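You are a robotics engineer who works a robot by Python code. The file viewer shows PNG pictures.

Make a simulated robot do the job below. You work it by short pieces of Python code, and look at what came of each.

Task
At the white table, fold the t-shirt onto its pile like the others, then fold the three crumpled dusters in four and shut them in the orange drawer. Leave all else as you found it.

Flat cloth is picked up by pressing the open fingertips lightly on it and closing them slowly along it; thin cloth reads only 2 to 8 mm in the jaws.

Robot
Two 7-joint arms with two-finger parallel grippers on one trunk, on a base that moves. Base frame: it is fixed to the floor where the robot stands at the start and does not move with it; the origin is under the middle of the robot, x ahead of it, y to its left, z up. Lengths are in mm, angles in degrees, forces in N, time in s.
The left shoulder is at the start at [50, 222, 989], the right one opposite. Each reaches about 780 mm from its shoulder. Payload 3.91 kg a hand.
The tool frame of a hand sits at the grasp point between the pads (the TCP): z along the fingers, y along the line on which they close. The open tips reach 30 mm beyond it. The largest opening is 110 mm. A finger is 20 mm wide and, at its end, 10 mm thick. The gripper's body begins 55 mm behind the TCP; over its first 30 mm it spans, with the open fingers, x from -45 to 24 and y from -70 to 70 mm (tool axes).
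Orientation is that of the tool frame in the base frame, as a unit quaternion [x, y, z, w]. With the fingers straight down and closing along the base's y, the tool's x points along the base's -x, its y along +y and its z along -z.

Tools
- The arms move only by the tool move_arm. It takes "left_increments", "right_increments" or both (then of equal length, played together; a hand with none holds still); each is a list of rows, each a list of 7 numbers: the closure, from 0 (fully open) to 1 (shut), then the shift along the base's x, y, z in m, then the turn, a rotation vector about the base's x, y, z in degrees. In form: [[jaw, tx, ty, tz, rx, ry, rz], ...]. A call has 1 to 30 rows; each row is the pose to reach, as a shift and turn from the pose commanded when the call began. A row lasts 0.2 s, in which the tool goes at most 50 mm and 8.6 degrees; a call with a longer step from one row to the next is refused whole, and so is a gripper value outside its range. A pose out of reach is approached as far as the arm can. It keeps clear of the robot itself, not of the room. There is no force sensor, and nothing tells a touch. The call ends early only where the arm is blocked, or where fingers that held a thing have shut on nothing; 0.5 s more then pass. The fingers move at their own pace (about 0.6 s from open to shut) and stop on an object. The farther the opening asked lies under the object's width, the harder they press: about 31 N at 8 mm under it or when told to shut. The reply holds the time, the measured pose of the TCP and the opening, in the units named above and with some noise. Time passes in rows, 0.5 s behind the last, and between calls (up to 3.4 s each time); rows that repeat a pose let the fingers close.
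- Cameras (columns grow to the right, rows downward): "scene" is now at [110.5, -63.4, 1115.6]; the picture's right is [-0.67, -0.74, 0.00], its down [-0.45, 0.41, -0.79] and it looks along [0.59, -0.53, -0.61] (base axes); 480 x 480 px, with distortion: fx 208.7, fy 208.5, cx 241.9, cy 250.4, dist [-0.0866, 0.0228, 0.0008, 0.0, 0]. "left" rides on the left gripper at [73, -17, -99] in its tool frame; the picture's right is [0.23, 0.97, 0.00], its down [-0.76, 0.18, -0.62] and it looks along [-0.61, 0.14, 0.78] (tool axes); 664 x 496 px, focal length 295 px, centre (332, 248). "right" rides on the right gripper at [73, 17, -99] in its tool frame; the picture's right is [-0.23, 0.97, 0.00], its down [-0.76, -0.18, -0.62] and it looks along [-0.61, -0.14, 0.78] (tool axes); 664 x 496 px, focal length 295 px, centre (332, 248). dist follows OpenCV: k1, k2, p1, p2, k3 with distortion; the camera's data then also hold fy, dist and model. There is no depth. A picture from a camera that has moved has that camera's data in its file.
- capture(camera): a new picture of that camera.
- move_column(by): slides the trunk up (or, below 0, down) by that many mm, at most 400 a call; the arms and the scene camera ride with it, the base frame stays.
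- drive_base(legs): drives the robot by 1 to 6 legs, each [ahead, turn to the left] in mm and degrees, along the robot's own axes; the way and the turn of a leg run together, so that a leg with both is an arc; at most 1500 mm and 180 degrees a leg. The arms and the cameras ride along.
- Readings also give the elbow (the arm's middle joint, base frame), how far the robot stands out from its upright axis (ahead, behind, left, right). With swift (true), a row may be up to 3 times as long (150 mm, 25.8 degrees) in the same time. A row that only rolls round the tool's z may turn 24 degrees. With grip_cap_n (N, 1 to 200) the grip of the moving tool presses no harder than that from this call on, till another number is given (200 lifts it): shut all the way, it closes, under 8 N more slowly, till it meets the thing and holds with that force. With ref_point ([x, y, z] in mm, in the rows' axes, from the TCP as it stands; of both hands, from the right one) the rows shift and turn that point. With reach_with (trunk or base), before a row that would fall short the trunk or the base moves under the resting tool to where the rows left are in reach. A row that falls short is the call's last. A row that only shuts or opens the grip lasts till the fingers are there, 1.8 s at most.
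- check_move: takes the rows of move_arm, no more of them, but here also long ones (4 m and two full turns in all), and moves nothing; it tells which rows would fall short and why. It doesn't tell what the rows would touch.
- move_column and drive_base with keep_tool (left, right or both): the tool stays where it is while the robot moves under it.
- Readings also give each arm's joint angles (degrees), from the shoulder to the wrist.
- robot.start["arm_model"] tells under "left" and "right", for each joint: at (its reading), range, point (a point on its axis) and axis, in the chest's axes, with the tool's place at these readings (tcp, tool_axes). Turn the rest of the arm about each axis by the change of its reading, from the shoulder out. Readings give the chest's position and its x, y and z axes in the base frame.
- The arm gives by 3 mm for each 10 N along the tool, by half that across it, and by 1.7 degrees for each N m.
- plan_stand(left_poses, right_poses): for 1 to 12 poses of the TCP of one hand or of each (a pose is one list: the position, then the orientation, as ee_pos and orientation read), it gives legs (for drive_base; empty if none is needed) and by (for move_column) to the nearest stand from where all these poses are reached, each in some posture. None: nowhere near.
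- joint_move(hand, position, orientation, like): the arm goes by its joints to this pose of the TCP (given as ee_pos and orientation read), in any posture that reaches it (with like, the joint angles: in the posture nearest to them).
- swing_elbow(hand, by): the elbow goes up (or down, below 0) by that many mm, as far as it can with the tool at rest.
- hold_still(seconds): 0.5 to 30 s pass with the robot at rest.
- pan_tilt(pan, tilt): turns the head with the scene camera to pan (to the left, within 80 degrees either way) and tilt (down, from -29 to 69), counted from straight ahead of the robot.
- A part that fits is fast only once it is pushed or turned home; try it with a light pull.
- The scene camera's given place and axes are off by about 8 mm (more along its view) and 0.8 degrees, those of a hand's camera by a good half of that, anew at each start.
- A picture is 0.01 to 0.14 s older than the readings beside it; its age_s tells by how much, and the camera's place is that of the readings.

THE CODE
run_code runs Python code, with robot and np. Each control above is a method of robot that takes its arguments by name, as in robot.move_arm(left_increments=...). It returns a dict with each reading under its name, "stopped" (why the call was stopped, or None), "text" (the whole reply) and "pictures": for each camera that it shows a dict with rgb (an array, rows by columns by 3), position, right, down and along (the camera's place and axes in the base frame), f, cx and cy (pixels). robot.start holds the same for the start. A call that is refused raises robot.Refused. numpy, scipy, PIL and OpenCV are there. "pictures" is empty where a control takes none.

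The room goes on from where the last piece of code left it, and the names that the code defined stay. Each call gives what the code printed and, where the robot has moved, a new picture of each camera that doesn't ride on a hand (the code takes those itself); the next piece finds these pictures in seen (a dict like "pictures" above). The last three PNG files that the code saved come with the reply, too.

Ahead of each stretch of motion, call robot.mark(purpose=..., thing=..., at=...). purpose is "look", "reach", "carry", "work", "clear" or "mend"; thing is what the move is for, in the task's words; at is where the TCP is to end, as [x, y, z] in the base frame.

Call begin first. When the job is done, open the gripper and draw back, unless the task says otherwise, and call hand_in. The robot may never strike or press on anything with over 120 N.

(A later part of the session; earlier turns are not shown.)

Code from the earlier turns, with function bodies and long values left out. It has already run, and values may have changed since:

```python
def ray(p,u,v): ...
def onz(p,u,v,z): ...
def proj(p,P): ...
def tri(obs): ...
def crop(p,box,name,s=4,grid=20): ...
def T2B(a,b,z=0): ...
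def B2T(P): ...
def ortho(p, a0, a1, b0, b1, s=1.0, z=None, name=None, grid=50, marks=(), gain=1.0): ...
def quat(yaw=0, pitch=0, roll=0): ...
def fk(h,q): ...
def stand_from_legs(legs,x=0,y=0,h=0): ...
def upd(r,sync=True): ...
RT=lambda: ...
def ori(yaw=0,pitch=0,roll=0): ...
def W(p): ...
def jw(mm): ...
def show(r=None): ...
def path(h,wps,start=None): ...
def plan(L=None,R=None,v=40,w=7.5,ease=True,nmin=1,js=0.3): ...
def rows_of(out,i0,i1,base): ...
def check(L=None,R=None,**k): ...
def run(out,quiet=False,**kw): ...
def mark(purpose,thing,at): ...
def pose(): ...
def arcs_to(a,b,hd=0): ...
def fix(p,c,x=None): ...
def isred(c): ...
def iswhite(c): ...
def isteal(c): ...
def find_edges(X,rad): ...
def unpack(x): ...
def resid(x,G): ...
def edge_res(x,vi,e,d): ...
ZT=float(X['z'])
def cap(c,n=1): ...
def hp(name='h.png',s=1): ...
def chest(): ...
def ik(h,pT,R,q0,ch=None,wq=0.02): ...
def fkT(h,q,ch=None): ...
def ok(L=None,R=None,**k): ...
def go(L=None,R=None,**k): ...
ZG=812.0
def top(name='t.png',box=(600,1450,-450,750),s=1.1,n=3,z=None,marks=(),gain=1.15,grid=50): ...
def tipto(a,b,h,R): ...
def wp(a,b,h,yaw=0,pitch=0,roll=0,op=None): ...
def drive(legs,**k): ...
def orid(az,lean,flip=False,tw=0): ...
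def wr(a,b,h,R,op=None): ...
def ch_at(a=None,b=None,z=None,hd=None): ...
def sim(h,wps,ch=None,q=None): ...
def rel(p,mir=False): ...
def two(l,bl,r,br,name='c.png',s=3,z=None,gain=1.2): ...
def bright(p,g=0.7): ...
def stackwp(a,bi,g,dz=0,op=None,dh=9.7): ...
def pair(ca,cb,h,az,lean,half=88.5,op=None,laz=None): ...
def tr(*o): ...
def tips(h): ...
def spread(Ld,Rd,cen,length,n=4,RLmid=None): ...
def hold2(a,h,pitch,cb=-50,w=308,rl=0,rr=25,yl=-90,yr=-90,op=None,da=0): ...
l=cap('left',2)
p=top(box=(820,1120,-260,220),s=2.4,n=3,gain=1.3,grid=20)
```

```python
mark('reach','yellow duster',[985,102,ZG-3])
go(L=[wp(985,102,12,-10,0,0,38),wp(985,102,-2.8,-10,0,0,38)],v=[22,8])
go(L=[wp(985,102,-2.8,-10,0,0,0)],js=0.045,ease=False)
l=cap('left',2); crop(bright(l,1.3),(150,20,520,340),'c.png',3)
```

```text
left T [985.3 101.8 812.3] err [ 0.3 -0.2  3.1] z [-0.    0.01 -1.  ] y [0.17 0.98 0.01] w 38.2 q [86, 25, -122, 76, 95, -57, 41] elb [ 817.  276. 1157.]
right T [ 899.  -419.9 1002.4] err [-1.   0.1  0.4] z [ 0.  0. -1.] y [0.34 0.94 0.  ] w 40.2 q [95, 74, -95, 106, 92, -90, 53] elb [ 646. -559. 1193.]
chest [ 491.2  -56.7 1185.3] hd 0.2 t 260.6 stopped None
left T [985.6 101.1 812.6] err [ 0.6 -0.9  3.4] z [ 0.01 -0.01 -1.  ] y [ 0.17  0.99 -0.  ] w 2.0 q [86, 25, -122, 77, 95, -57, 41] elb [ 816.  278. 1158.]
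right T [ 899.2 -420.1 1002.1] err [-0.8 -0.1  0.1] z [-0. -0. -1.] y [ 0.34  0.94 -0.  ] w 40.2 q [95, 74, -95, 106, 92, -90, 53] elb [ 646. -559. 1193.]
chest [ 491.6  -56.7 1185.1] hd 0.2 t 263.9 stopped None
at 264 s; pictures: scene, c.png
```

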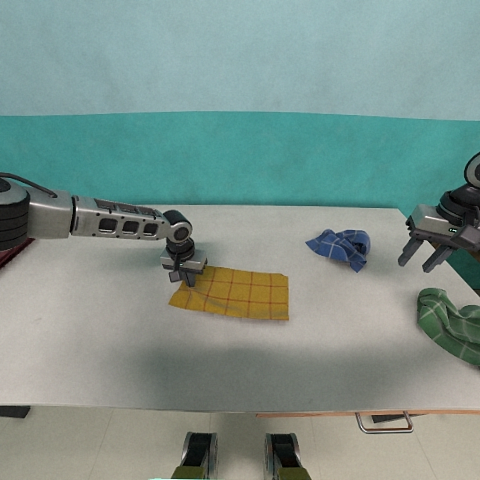

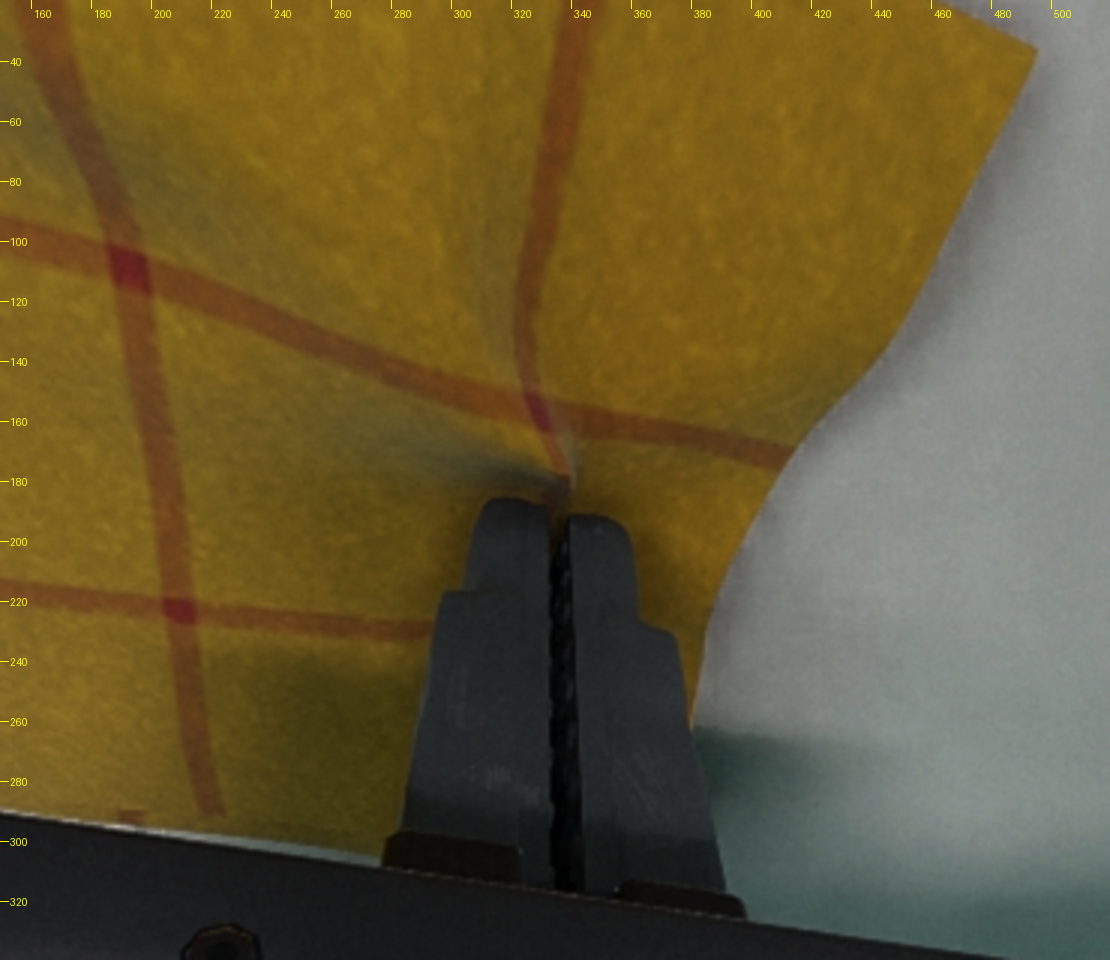

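```python
print(B2T(onz(l,395,205,ZT+2)).round(),B2T(onz(l,413,172,ZT+2)).round())
mark('work','yellow duster',[985,102,ZG+25])
go(L=[wp(985,102,28,-10,0,0)],v=14,ease=False)
l=cap('left',2); crop(bright(l,1.3),(100,0,520,340),'c.png',3)
p=cap('scene',5); crop(bright(p,1.3),(150,240,310,335),'s.png',7)
```

```text
[983. 132. 784.] [966. 137. 784.]
left T [984.7 101.4 840.6] err [-0.3 -0.6  0.6] z [ 0. -0. -1.] y [ 0.17  0.99 -0.  ] w 2.0 q [91, 26, -122, 80, 97, -59, 42] elb [ 816.  284. 1177.]
right T [ 899.5 -420.1 1002. ] err [-0.5 -0.1  0. ] z [-0. -0. -1.] y [ 0.34  0.94 -0.  ] w 40.2 q [96, 74, -95, 106, 92, -90, 53] elb [ 646. -559. 1192.]
chest [ 492.   -56.7 1183.8] hd 0.2 t 264.9 stopped None
at 265 s; pictures: scene, c.png, s.png
```

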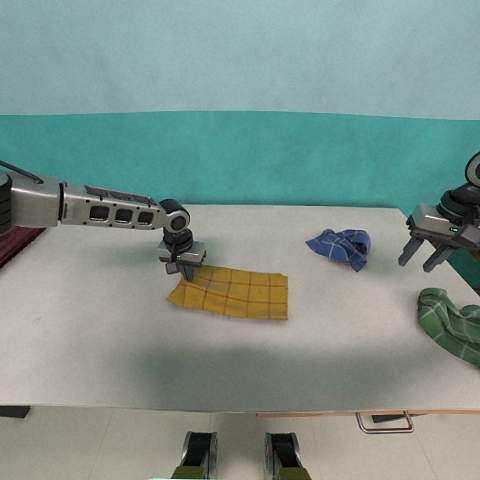

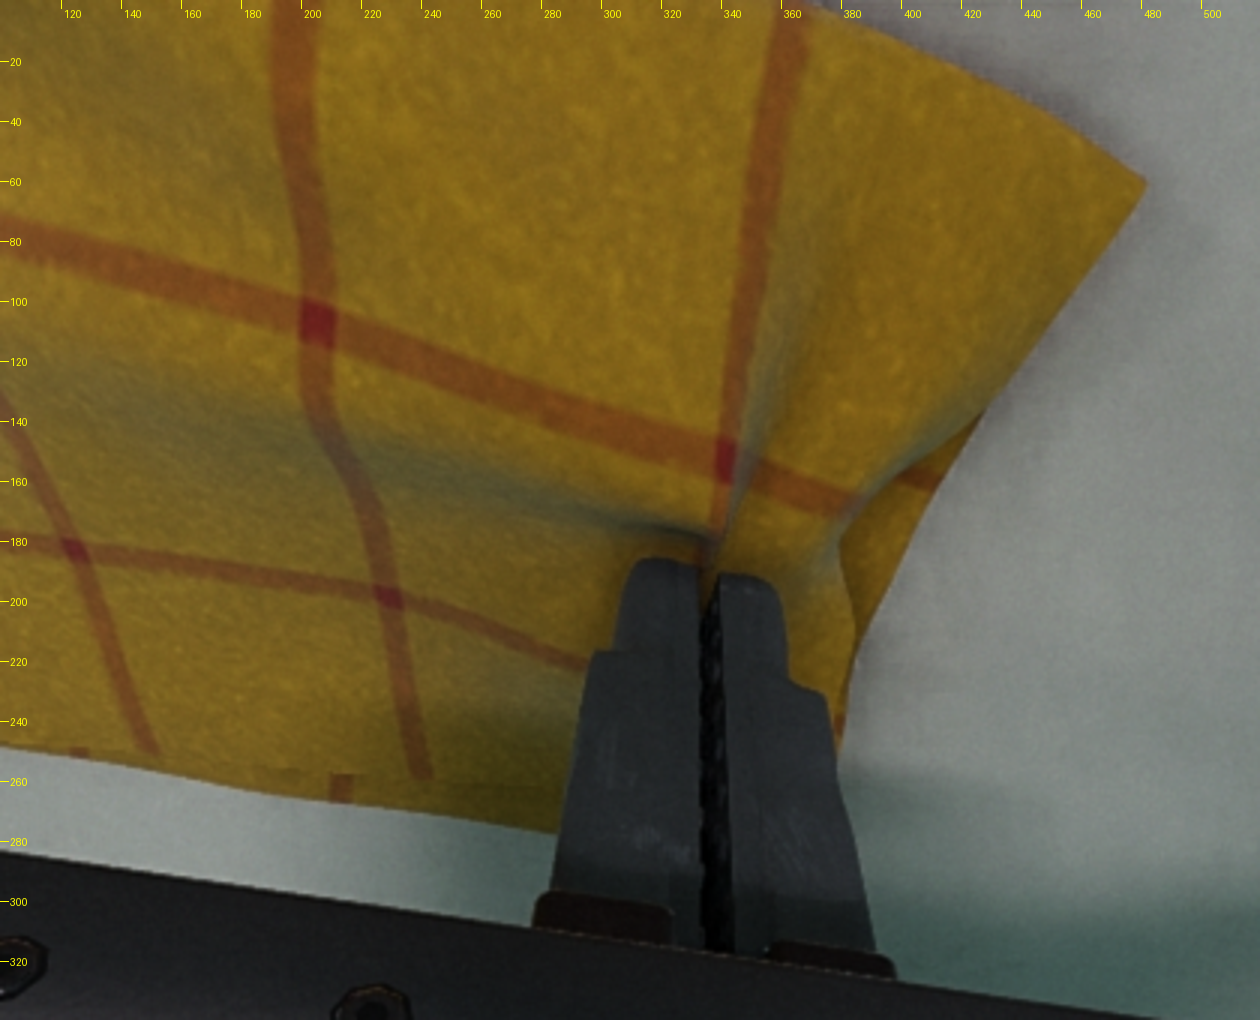

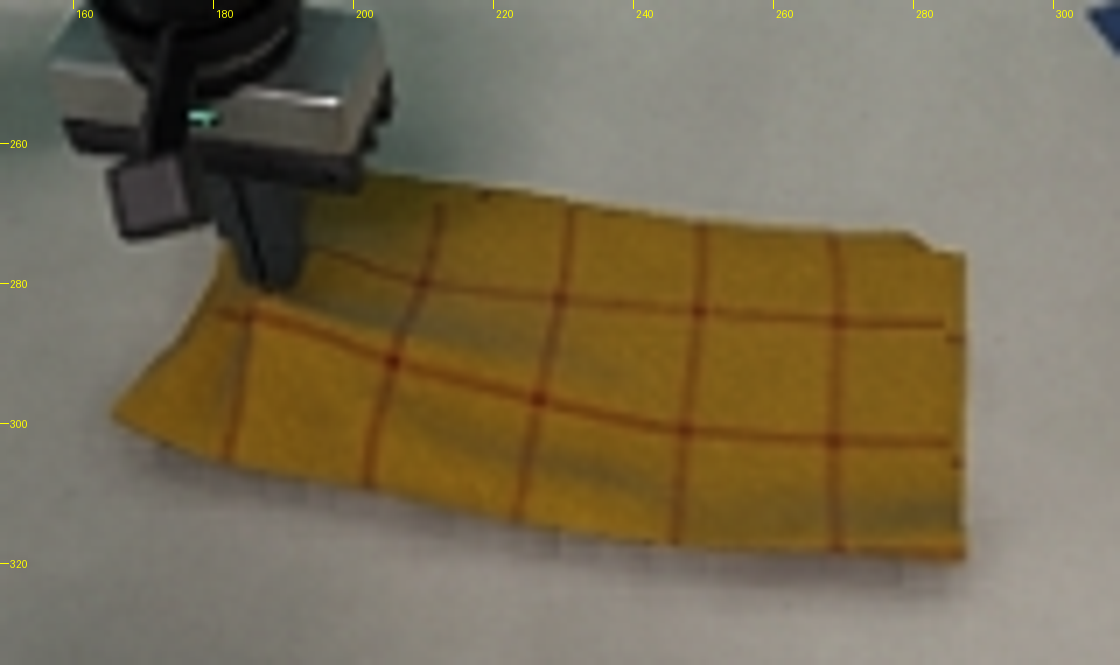

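```python
go(L=[wp(986,100,-1.2,-10,0,0)],v=14,ease=False,quiet=True)
mark('work','yellow duster',[955,280,ZG-1])
go(L=[wp(965,160,-1.2,-3,0,0),wp(955,280,-1.2,2,0,0)],v=28)
go(L=[wp(955,282,5,2,0,0,36),wp(955,270,45,2,0,0,40)],v=[8,25],js=0.2,quiet=True)
p=top(box=(820,1120,-120,360),s=2.4,n=3,gain=1.3,grid=20)
```

```text
left T [955.4 279.  812.5] err [ 0.4 -1.   1.7] z [ 0. -0. -1.] y [-0.03  1.   -0.  ] w 2.0 q [86, 51, -121, 82, 92, -56, 33] elb [ 740.  387. 1162.]
right T [ 899.2 -420.2 1002. ] err [-0.8 -0.2  0. ] z [-0. -0. -1.] y [ 0.34  0.94 -0.  ] w 40.2 q [95, 74, -95, 106, 92, -90, 53] elb [ 646. -559. 1193.]
chest [ 491.7  -56.9 1185.8] hd 0.2 t 267.9 stopped None
at 269 s; pictures: scene, t.png
```

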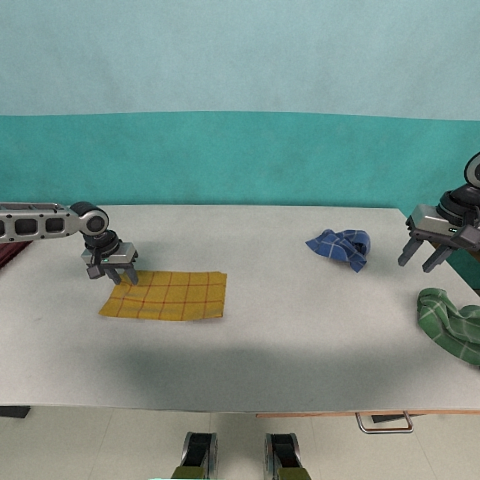

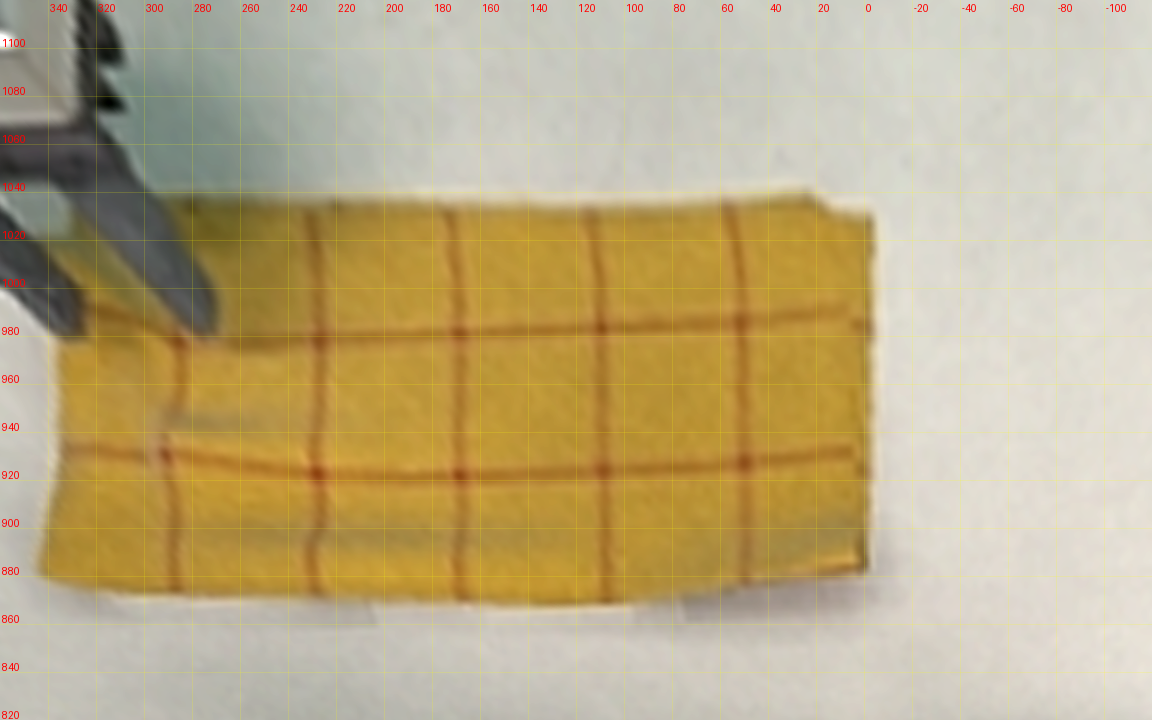

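```python
mark('reach','yellow duster',[957,16,ZG+30])
go(L=[wp(957,140,55,0,0,1,44),wp(957,16,32,0,0,2,44)],v=42)
l=cap('left',2); ortho(l,870,1070,-60,140,4.5,name='c.png',grid=20,gain=1.3)
p=top(box=(820,1120,-120,360),s=2.4,n=3,gain=1.3,grid=20)
```

```text
left T [957.2  14.8 844.2] err [ 0.2 -0.2  0.2] z [-0.    0.04 -1.  ] y [-0.    1.    0.04] w 42.5 q [89, 16, -117, 82, 92, -64, 66] elb [ 832.  231. 1166.]
right T [ 899.6 -419.9 1002. ] err [-0.4  0.1  0. ] z [-0. -0. -1.] y [ 0.34  0.94 -0.  ] w 40.2 q [96, 74, -95, 106, 92, -90, 53] elb [ 646. -559. 1191.]
chest [ 492.1  -56.7 1182.6] hd 0.2 t 271.3 stopped None
at 271 s; pictures: scene, c.png, t.png
```

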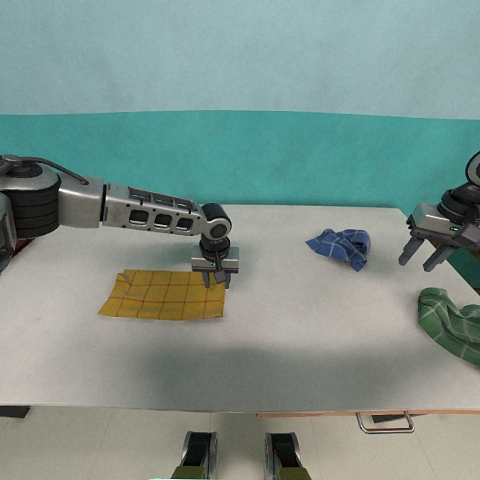

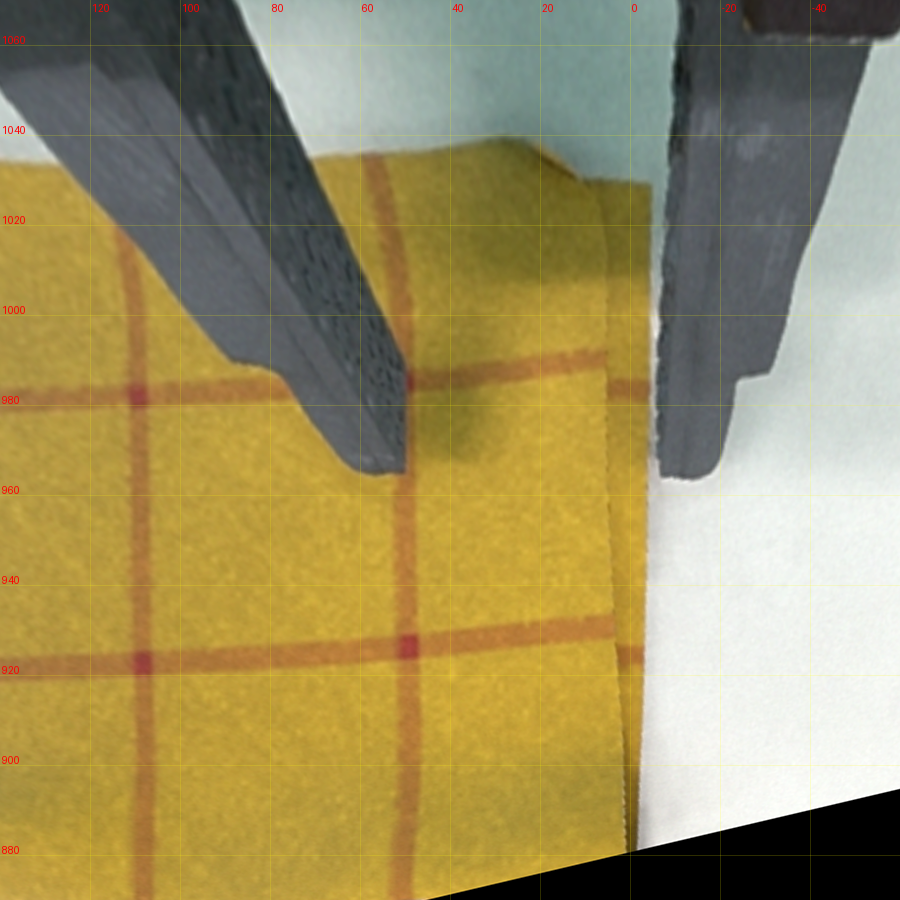

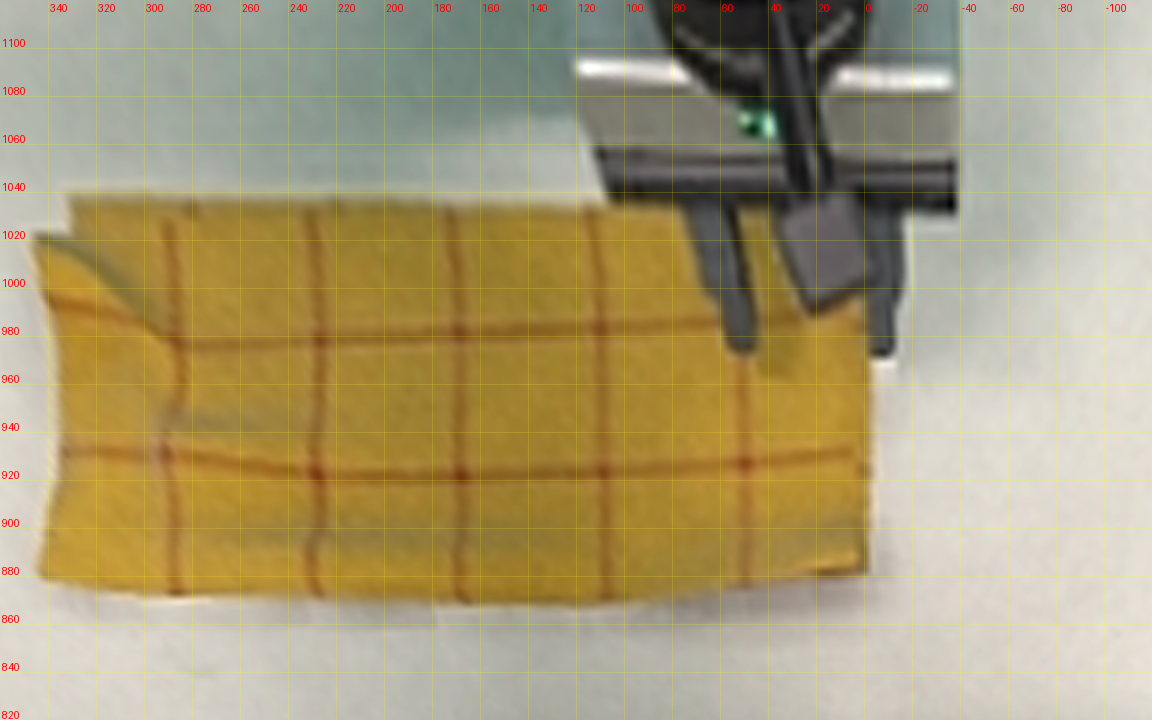

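```python
go(L=[wp(961,16,8,0,0,1.8,46),wp(961,16,-6,0,0,1.8,46)],v=[20,8],quiet=True)
go(L=[wp(961,28,-6,0,0,3.2,22)],js=0.045,ease=False)
l=cap('left',2); crop(bright(l,1.3),(180,40,500,320),'c.png',3.5)
```

```text
left T [961.9  24.2 811. ] err [ 0.9 -2.1  5. ] z [ 0.01  0.05 -1.  ] y [0.   1.   0.05] w 20.3 q [85, 15, -119, 77, 90, -62, 64] elb [ 831.  226. 1148.]
right T [ 899.2 -420.2 1002.2] err [-0.8 -0.2  0.2] z [ 0.  0. -1.] y [0.34 0.94 0.  ] w 40.2 q [95, 74, -95, 106, 92, -90, 53] elb [ 646. -559. 1193.]
chest [ 491.4  -56.9 1185. ] hd 0.2 t 273.8 stopped None
at 274 s; pictures: scene, c.png
```

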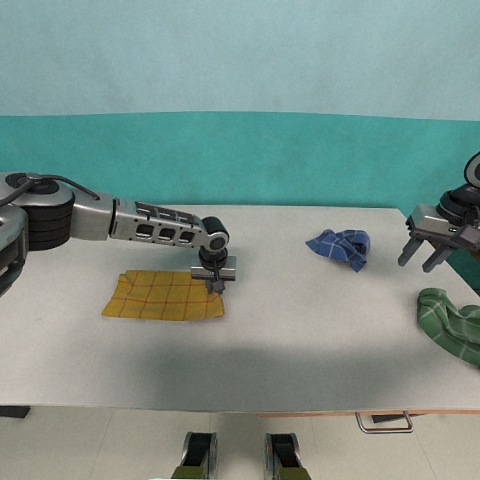

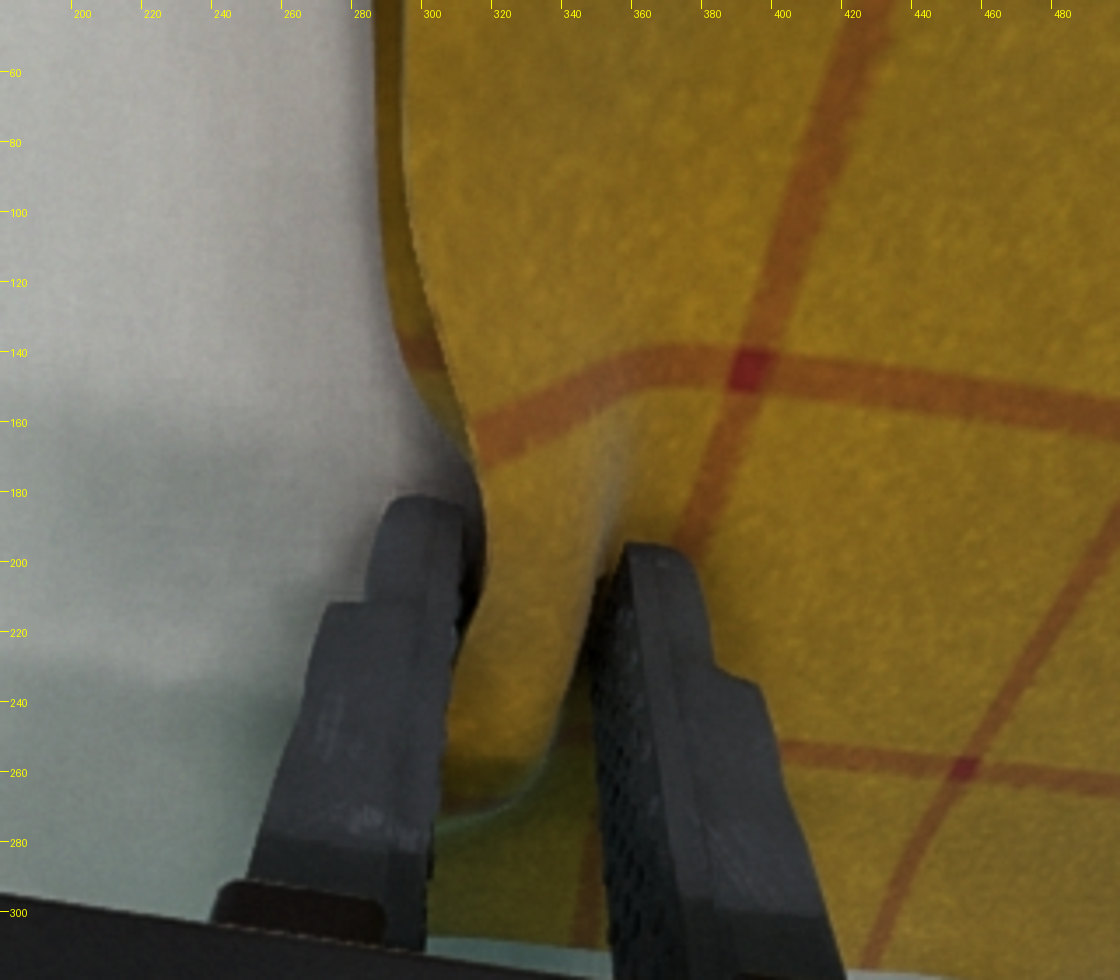

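```python
go(L=[wp(961,38,-4.5,0,0,7,0)],js=0.05,ease=False)
mark('work','yellow duster',[958,70,ZG+60])
go(L=[wp(961,42,15,0,0,12),wp(959,62,55,0,0,20)],v=22,ease=False)
l=cap('left',2); crop(bright(l,1.3),(120,0,560,340),'c.png',2.6)
p=cap('scene',5); crop(bright(p,1.3),(90,240,250,335),'s.png',7)
```

```text
left T [962.   30.6 811.2] err [ 1.  -3.7  3.9] z [ 0.01  0.11 -0.99] y [0.   0.99 0.11] w 6.2 q [85, 14, -120, 76, 89, -64, 65] elb [ 832.  220. 1150.]
right T [ 899.4 -420.5 1002.1] err [-0.6 -0.5  0.1] z [-0. -0. -1.] y [ 0.34  0.94 -0.  ] w 40.2 q [95, 74, -95, 106, 92, -90, 53] elb [ 646. -559. 1193.]
chest [ 491.6  -57.1 1184.9] hd 0.2 t 274.9 stopped None
left T [958.8  52.1 865.6] err [-0.2  0.4  0.4] z [-0.    0.34 -0.94] y [0.01 0.94 0.34] w 3.1 q [93, 10, -123, 80, 92, -78, 68] elb [ 837.  205. 1189.]
right T [ 899.9 -419.9 1002.5] err [-0.1  0.1  0.5] z [-0. -0. -1.] y [ 0.34  0.94 -0.  ] w 40.2 q [96, 74, -95, 106, 92, -90, 53] elb [ 646. -559. 1191.]
chest [ 492.1  -56.4 1183.1] hd 0.2 t 276.0 stopped None
at 276 s; pictures: scene, c.png, s.png
```

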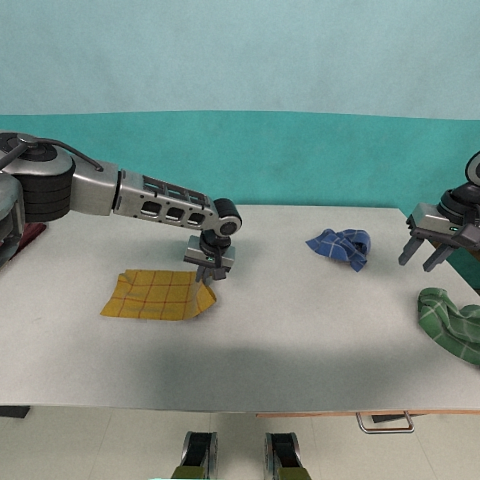

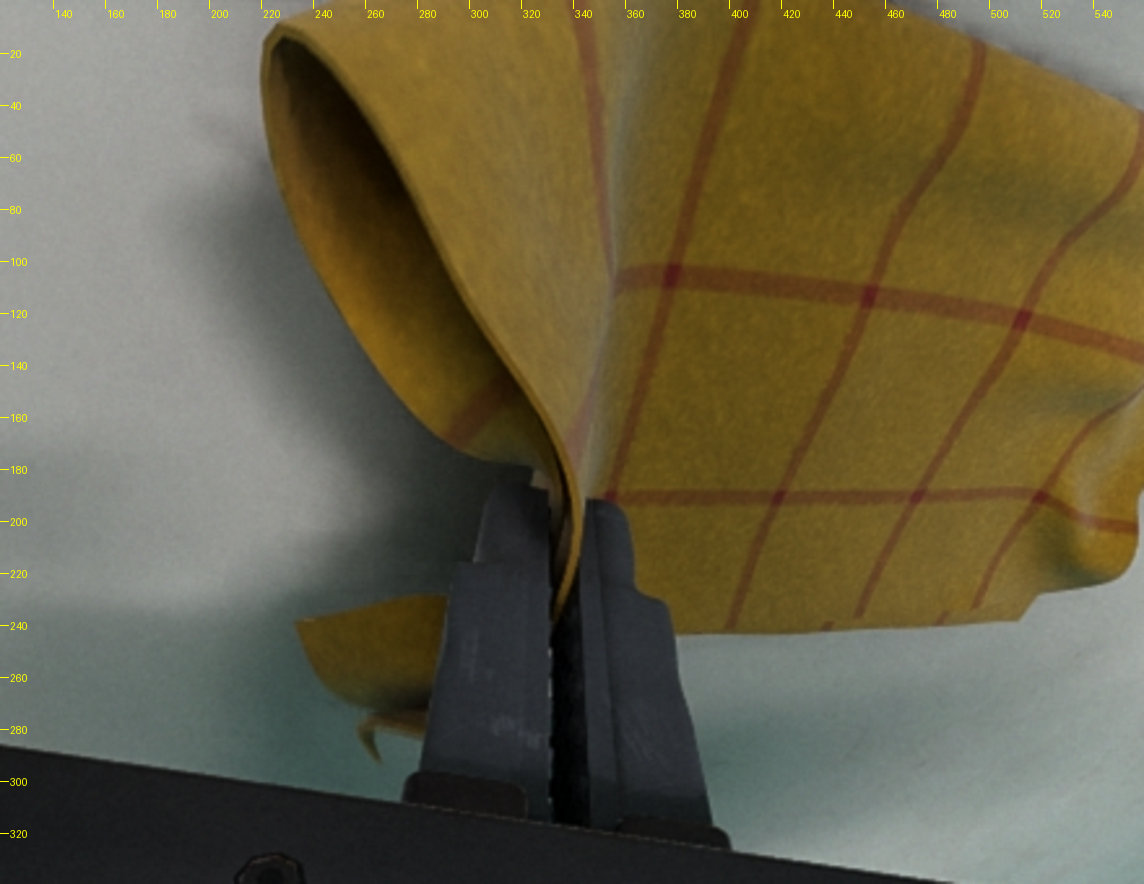

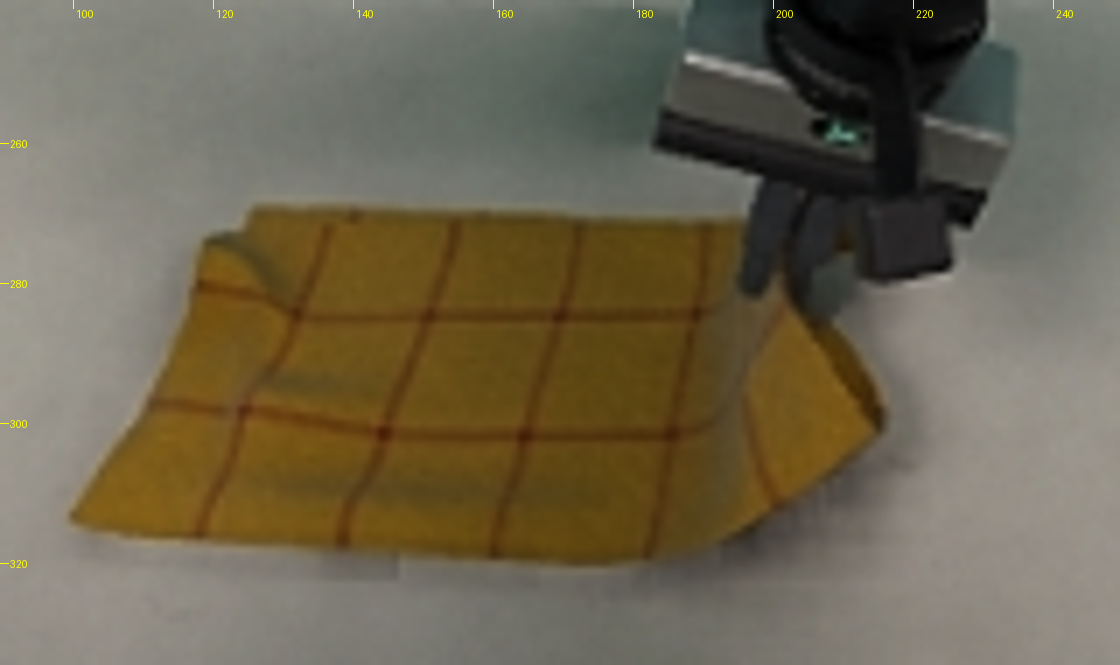

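```python
mark('work','yellow duster',[954,285,ZG+75])
go(L=[wp(957,105,112,0,0,15),wp(956,165,136,0,0,-2),wp(955,230,120,0,0,-20),wp(954,280,78,0,0,-32)],v=30)
l=cap('left',2); crop(bright(l,1.3),(60,0,600,400),'c.png',2.0)
p=cap('scene',5); crop(bright(p,1.3),(70,220,230,335),'s.png',7)
```

```text
left T [954.2 295.7 885.6] err [ 0.2 -0.2  0.2] z [ 0.   -0.53 -0.85] y [-0.    0.85 -0.53] w 3.1 q [82, 63, -106, 74, 128, -65, -4] elb [ 689.  424. 1158.]
right T [ 899.8 -420.  1002.2] err [-0.2  0.   0.2] z [-0. -0. -1.] y [ 0.34  0.94 -0.  ] w 40.2 q [95, 74, -95, 106, 92, -90, 53] elb [ 646. -559. 1192.]
chest [ 492.   -56.6 1184.5] hd 0.2 t 279.0 stopped None
at 279 s; pictures: scene, c.png, s.png
```

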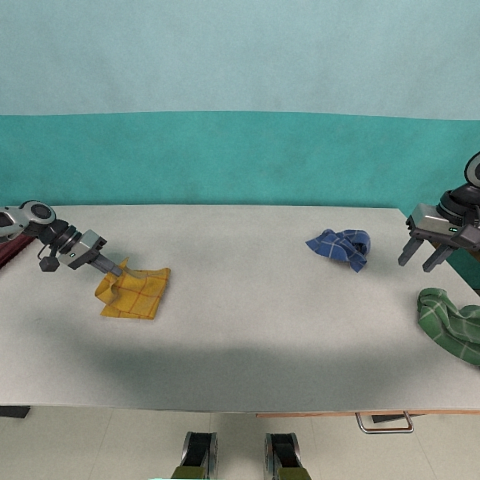

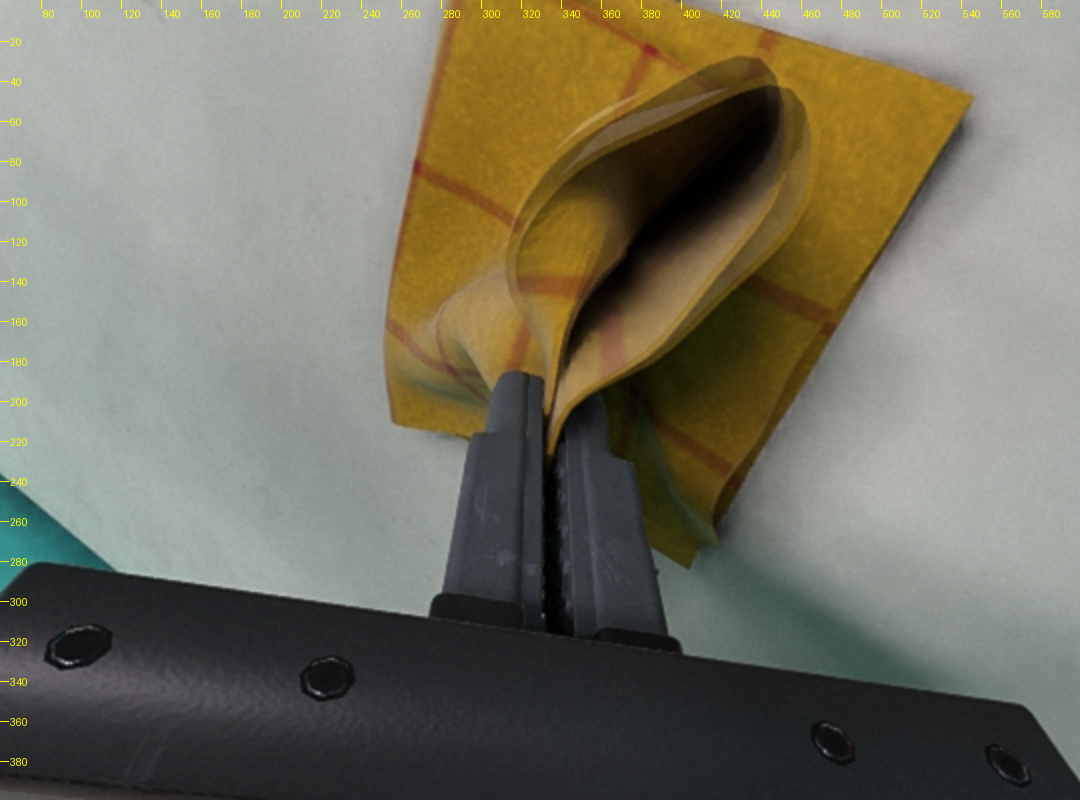

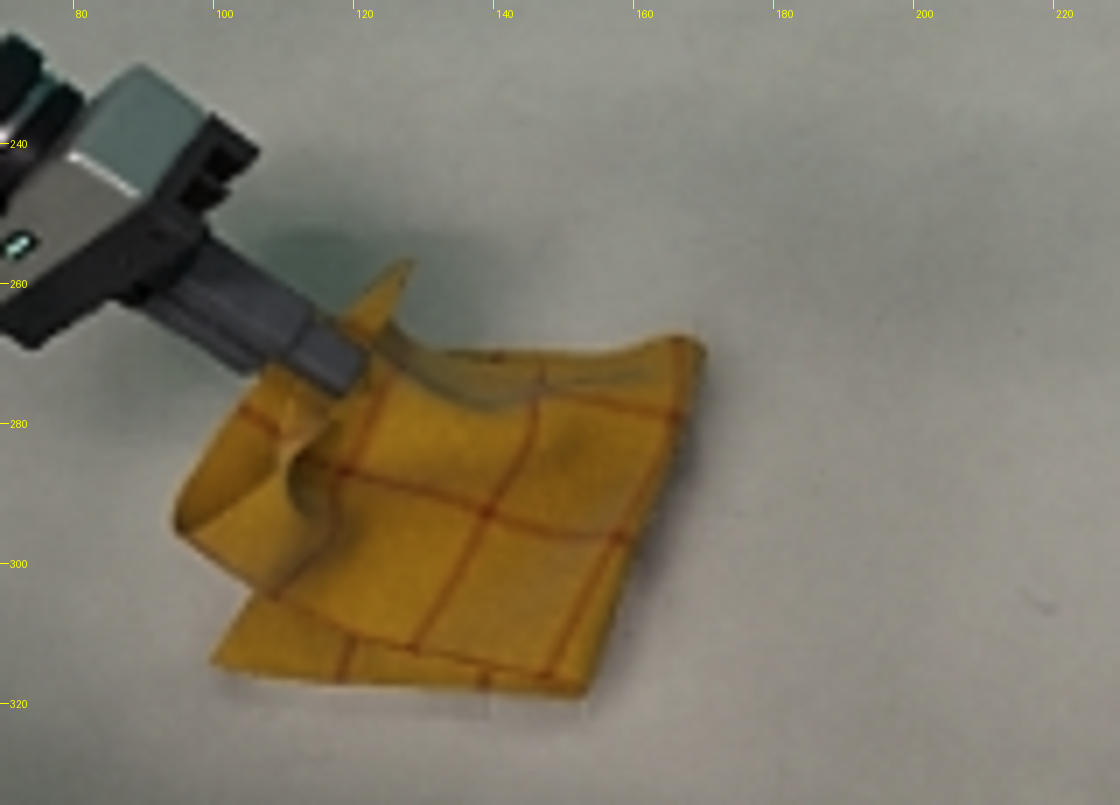

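```python
p=top(box=(820,1120,100,420),s=3.2,n=5,gain=1.3,grid=20)
l=cap('left',2); ortho(l,820,1120,100,420,3.2,name='c.png',grid=20,gain=1.3)
```

```text
at 279 s; pictures: t.png, c.png
```

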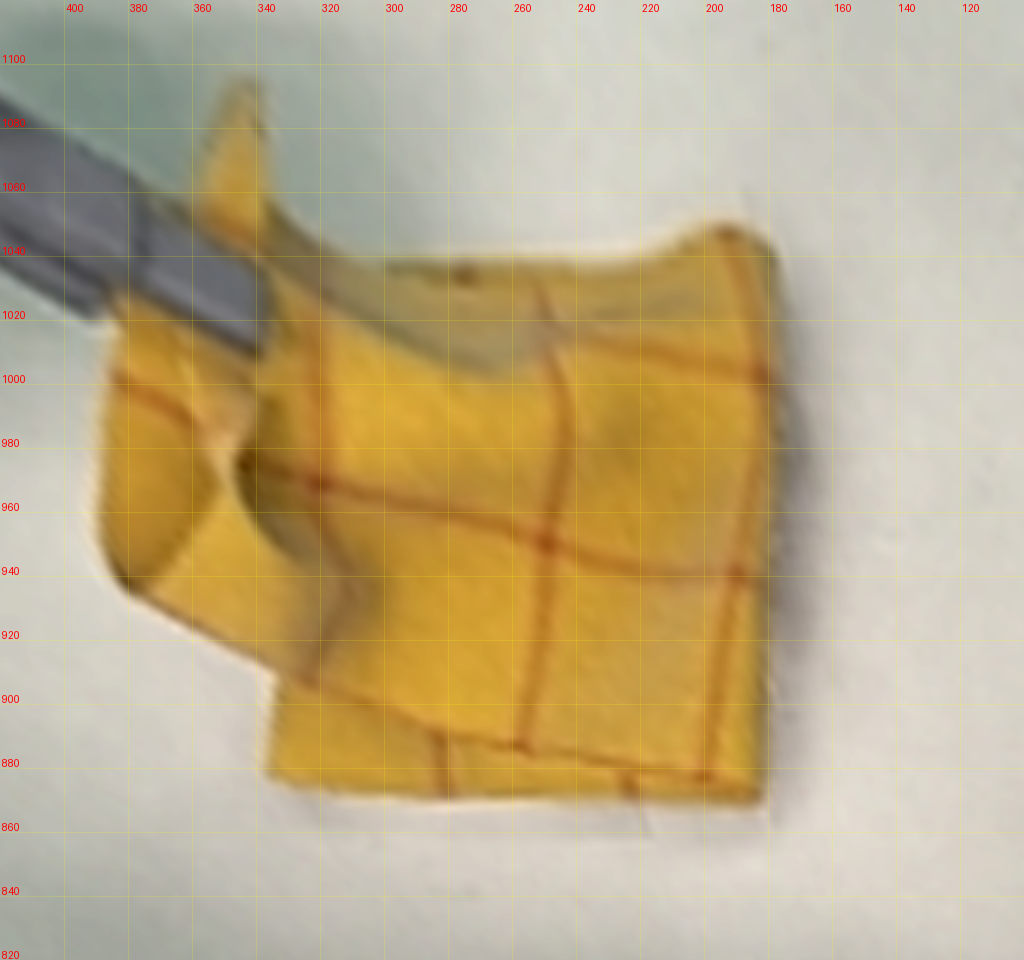

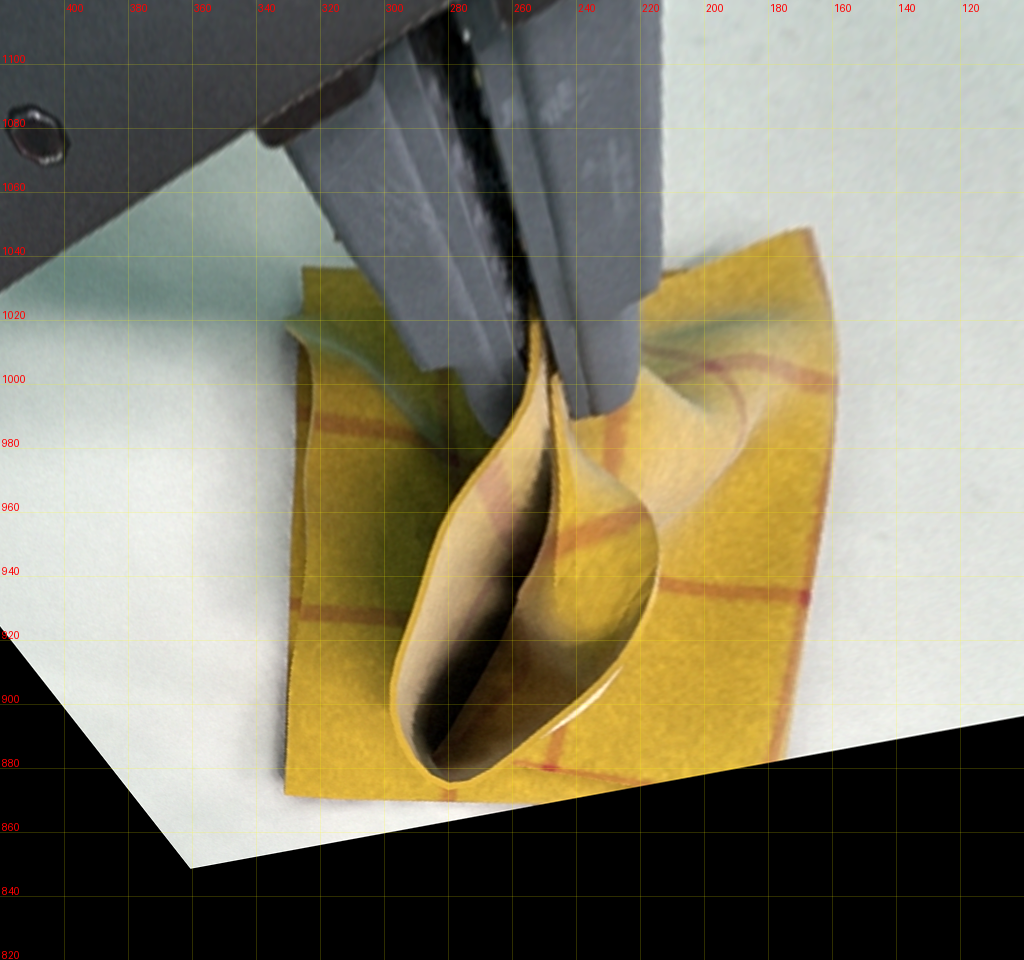

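```python
mark('work','yellow duster',[955,290,ZG+15])
go(L=[wp(954,288,45,0,0,-36),wp(954,289,16,0,0,-38)],v=18)
mark('clear','yellow duster',[955,350,ZG+70])
go(L=[wp(954,282,28,0,0,-38,42),wp(954,322,34,0,0,-38,46),wp(950,352,75,0,0,-25,46)],v=20,js=0.15)
```

```text
left T [954.6 307.7 821.2] err [ 0.6  0.3 -0.4] z [-0.   -0.62 -0.79] y [-0.    0.79 -0.62] w 3.1 q [70, 57, -104, 58, 140, -66, -21] elb [ 708.  404. 1119.]
right T [ 899.9 -419.9 1002.2] err [-0.1  0.1  0.2] z [-0. -0. -1.] y [ 0.34  0.94 -0.  ] w 40.2 q [96, 74, -95, 106, 92, -90, 53] elb [ 646. -559. 1192.]
chest [ 492.1  -56.6 1183.4] hd 0.2 t 280.6 stopped None
left T [949.9 365.7 884.2] err [-0.1  1.   0. ] z [ 0.01 -0.42 -0.91] y [-0.    0.91 -0.42] w 46.0 q [85, 65, -109, 67, 125, -69, -10] elb [ 682.  428. 1164.]
right T [ 899.8 -419.8 1002.2] err [-0.2  0.2  0.2] z [-0. -0. -1.] y [ 0.34  0.94 -0.  ] w 40.2 q [96, 74, -95, 106, 92, -90, 53] elb [ 646. -559. 1192.]
chest [ 492.   -56.5 1183.4] hd 0.2 t 282.9 stopped None
at 283 s; pictures: scene
```

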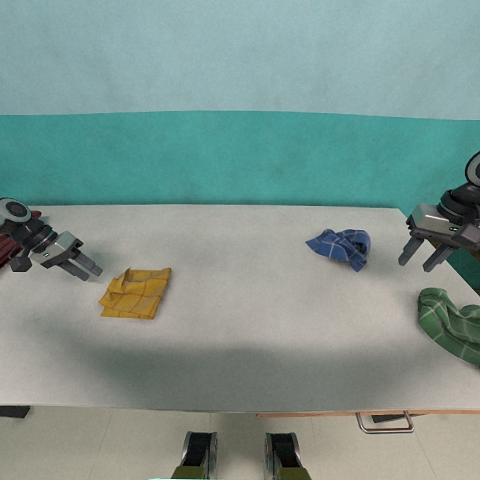

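```python
p=top(box=(820,1120,100,420),s=3.2,n=5,gain=1.3,grid=20)
l=cap('left',2); crop(bright(l,1.3),(0,0,520,340),'c.png',2.2)
```

```text
at 283 s; pictures: t.png, c.png
```

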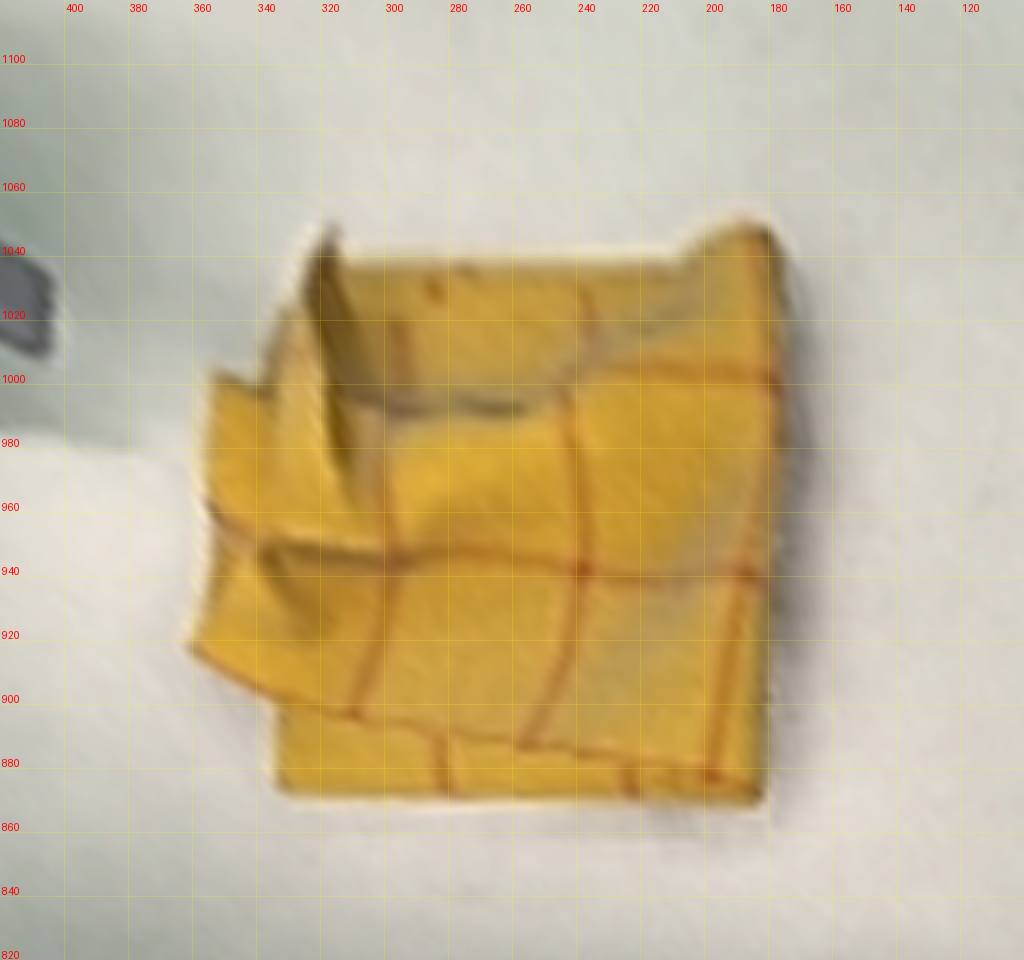

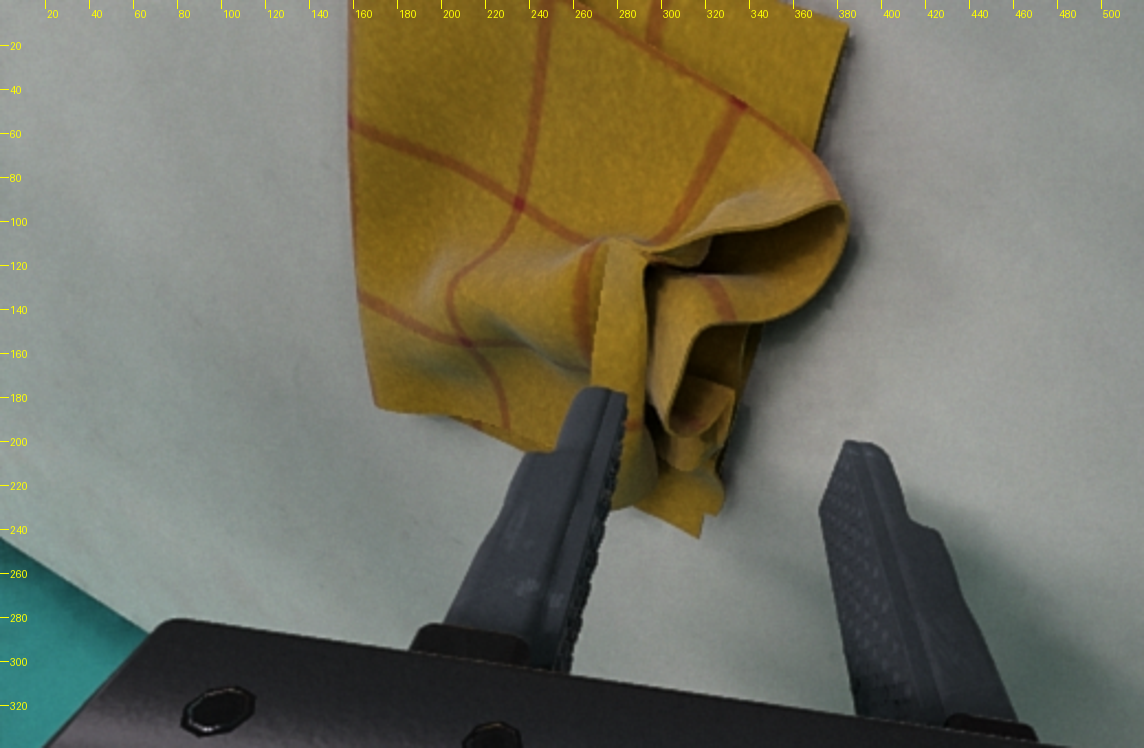

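```python
for zc in (1185,1120):
  ch=ch_at(492,-56,zc,0)
  print('--- chest z',zc)
  sim('left',[wp(990,100,20,0,0,0),wp(990,-60,30,0,0,0),wp(990,-205,0,0,0,0),wp(990,-150,110,0,0,10),wp(990,-57,145,0,0,0),wp(990,40,100,0,0,-15),wp(990,88,10,0,0,-20)],ch=ch,q=[89,16,-117,82,92,-64,66])
  sim('right',[wp(845,-300,40,0,5,0),wp(845,-205,0,0,5,0),wp(845,-150,110,0,8,10),wp(845,-57,145,0,8,0),wp(845,40,100,0,8,-10),wp(845,88,10,0,8,-15)],ch=ch)
```

```text
--- chest z 1185
left [990. 100. 832.] [  87   27 -118   78   94  -61   51] err 0.0 elb [ 815.  283. 1160.] wr [ 990.  100. 1022.]
left [990. -60. 842.] [  84    2 -114   61   97  -66   59] err 0.0 elb [ 838.  157. 1146.] wr [ 990.  -60. 1032.]
left [ 990. -205.  812.] [ 67 -23 -90  28  72 -70  53] err 22.6 elb [ 787.   32. 1082.] wr [ 968. -180. 1005.]
left [ 990. -155.  922.] [ 80 -23 -90  30  76 -92  54] err 0.4 elb [ 804.   32. 1140.] wr [ 989. -188. 1109.]
left [990. -57. 957.] [ 81   8 -83  70  79 -92  62] err 0.0 elb [ 836.  187. 1140.] wr [ 990.  -57. 1147.]
left [990.  48. 911.] [ 70  32 -78  84  83 -78  49] err 0.0 elb [ 791.  306. 1100.] wr [ 990.   97. 1095.]
left [990.  98. 820.] [ 60  36 -77  76  85 -67  34] err 0.0 elb [ 761.  327. 1062.] wr [990. 163. 999.]
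right [ 842. -300.  852.] [  76   63 -104  122   64  -69   65] err 0.0 elb [ 690. -534. 1142.] wr [ 826. -300. 1041.]
right [ 842. -205.  812.] [  69   43 -104  116   58  -71   80] err 0.0 elb [ 756. -468. 1098.] wr [ 826. -205. 1001.]
right [ 841. -155.  921.] [ 78  44 -94 127  68 -74  84] err 0.0 elb [ 764. -471. 1136.] wr [ 815. -188. 1107.]
right [841. -57. 957.] [ 85  17 -93 114  76 -89  98] err 0.0 elb [ 831. -345. 1157.] wr [ 814.  -57. 1145.]
right [841.  45. 911.] [ 81 -10 -98  85  75 -94  97] err 0.0 elb [ 828. -207. 1136.] wr [ 815.   78. 1097.]
right [841.  96. 821.] [ 56 -23 -90  59  47 -98  84] err 4.4 elb [ 764. -144. 1038.] wr [ 814.  139. 1004.]
--- chest z 1120
left [990. 100. 832.] [  94   30 -115   84   97  -67   52] err 0.0 elb [ 810.  298. 1130.] wr [ 990.  100. 1022.]
left [990. -60. 842.] [  92    4 -111   67  100  -71   61] err 0.0 elb [ 840.  170. 1121.] wr [ 990.  -60. 1032.]
left [ 990. -205.  812.] [ 75 -23 -90  31  78 -78  55] err 13.0 elb [ 799.   32. 1051.] wr [ 978. -190. 1003.]
left [ 990. -155.  922.] [ 88 -21 -88  34  81 -98  55] err 0.0 elb [ 812.   39. 1111.] wr [ 990. -188. 1109.]
left [990. -57. 957.] [ 88   8 -81  71  85 -97  62] err 0.0 elb [ 839.  187. 1112.] wr [ 990.  -57. 1147.]
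left [990.  48. 911.] [ 77  33 -76  86  88 -85  52] err 0.0 elb [ 798.  310. 1067.] wr [ 990.   97. 1095.]
left [990.  98. 820.] [ 66  40 -76  83  88 -73  39] err 0.0 elb [ 764.  341. 1026.] wr [990. 163. 999.]
right [ 842. -300.  852.] [  84   66 -101  127   73  -76   64] err 0.0 elb [ 680. -542. 1102.] wr [ 826. -300. 1041.]
right [ 842. -205.  812.] [  78   46 -102  123   66  -77   81] err 0.0 elb [ 758. -477. 1068.] wr [ 826. -205. 1001.]
right [ 841. -155.  921.] [ 87  45 -90 129  80 -79  85] err 0.0 elb [ 768. -473. 1109.] wr [ 815. -188. 1107.]
right [841. -57. 957.] [ 95  17 -89 114  87 -91  97] err 0.0 elb [ 832. -345. 1144.] wr [ 814.  -57. 1145.]
right [841.  45. 911.] [ 92 -10 -96  88  85 -95  98] err 0.0 elb [ 832. -208. 1127.] wr [ 815.   78. 1097.]
right [841.  96. 821.] [  67  -23  -91   65   59 -103   88] err 1.1 elb [ 788. -144. 1017.] wr [ 815.  144. 1003.]
at 283 s; pictures: none, as the robot has not moved
```

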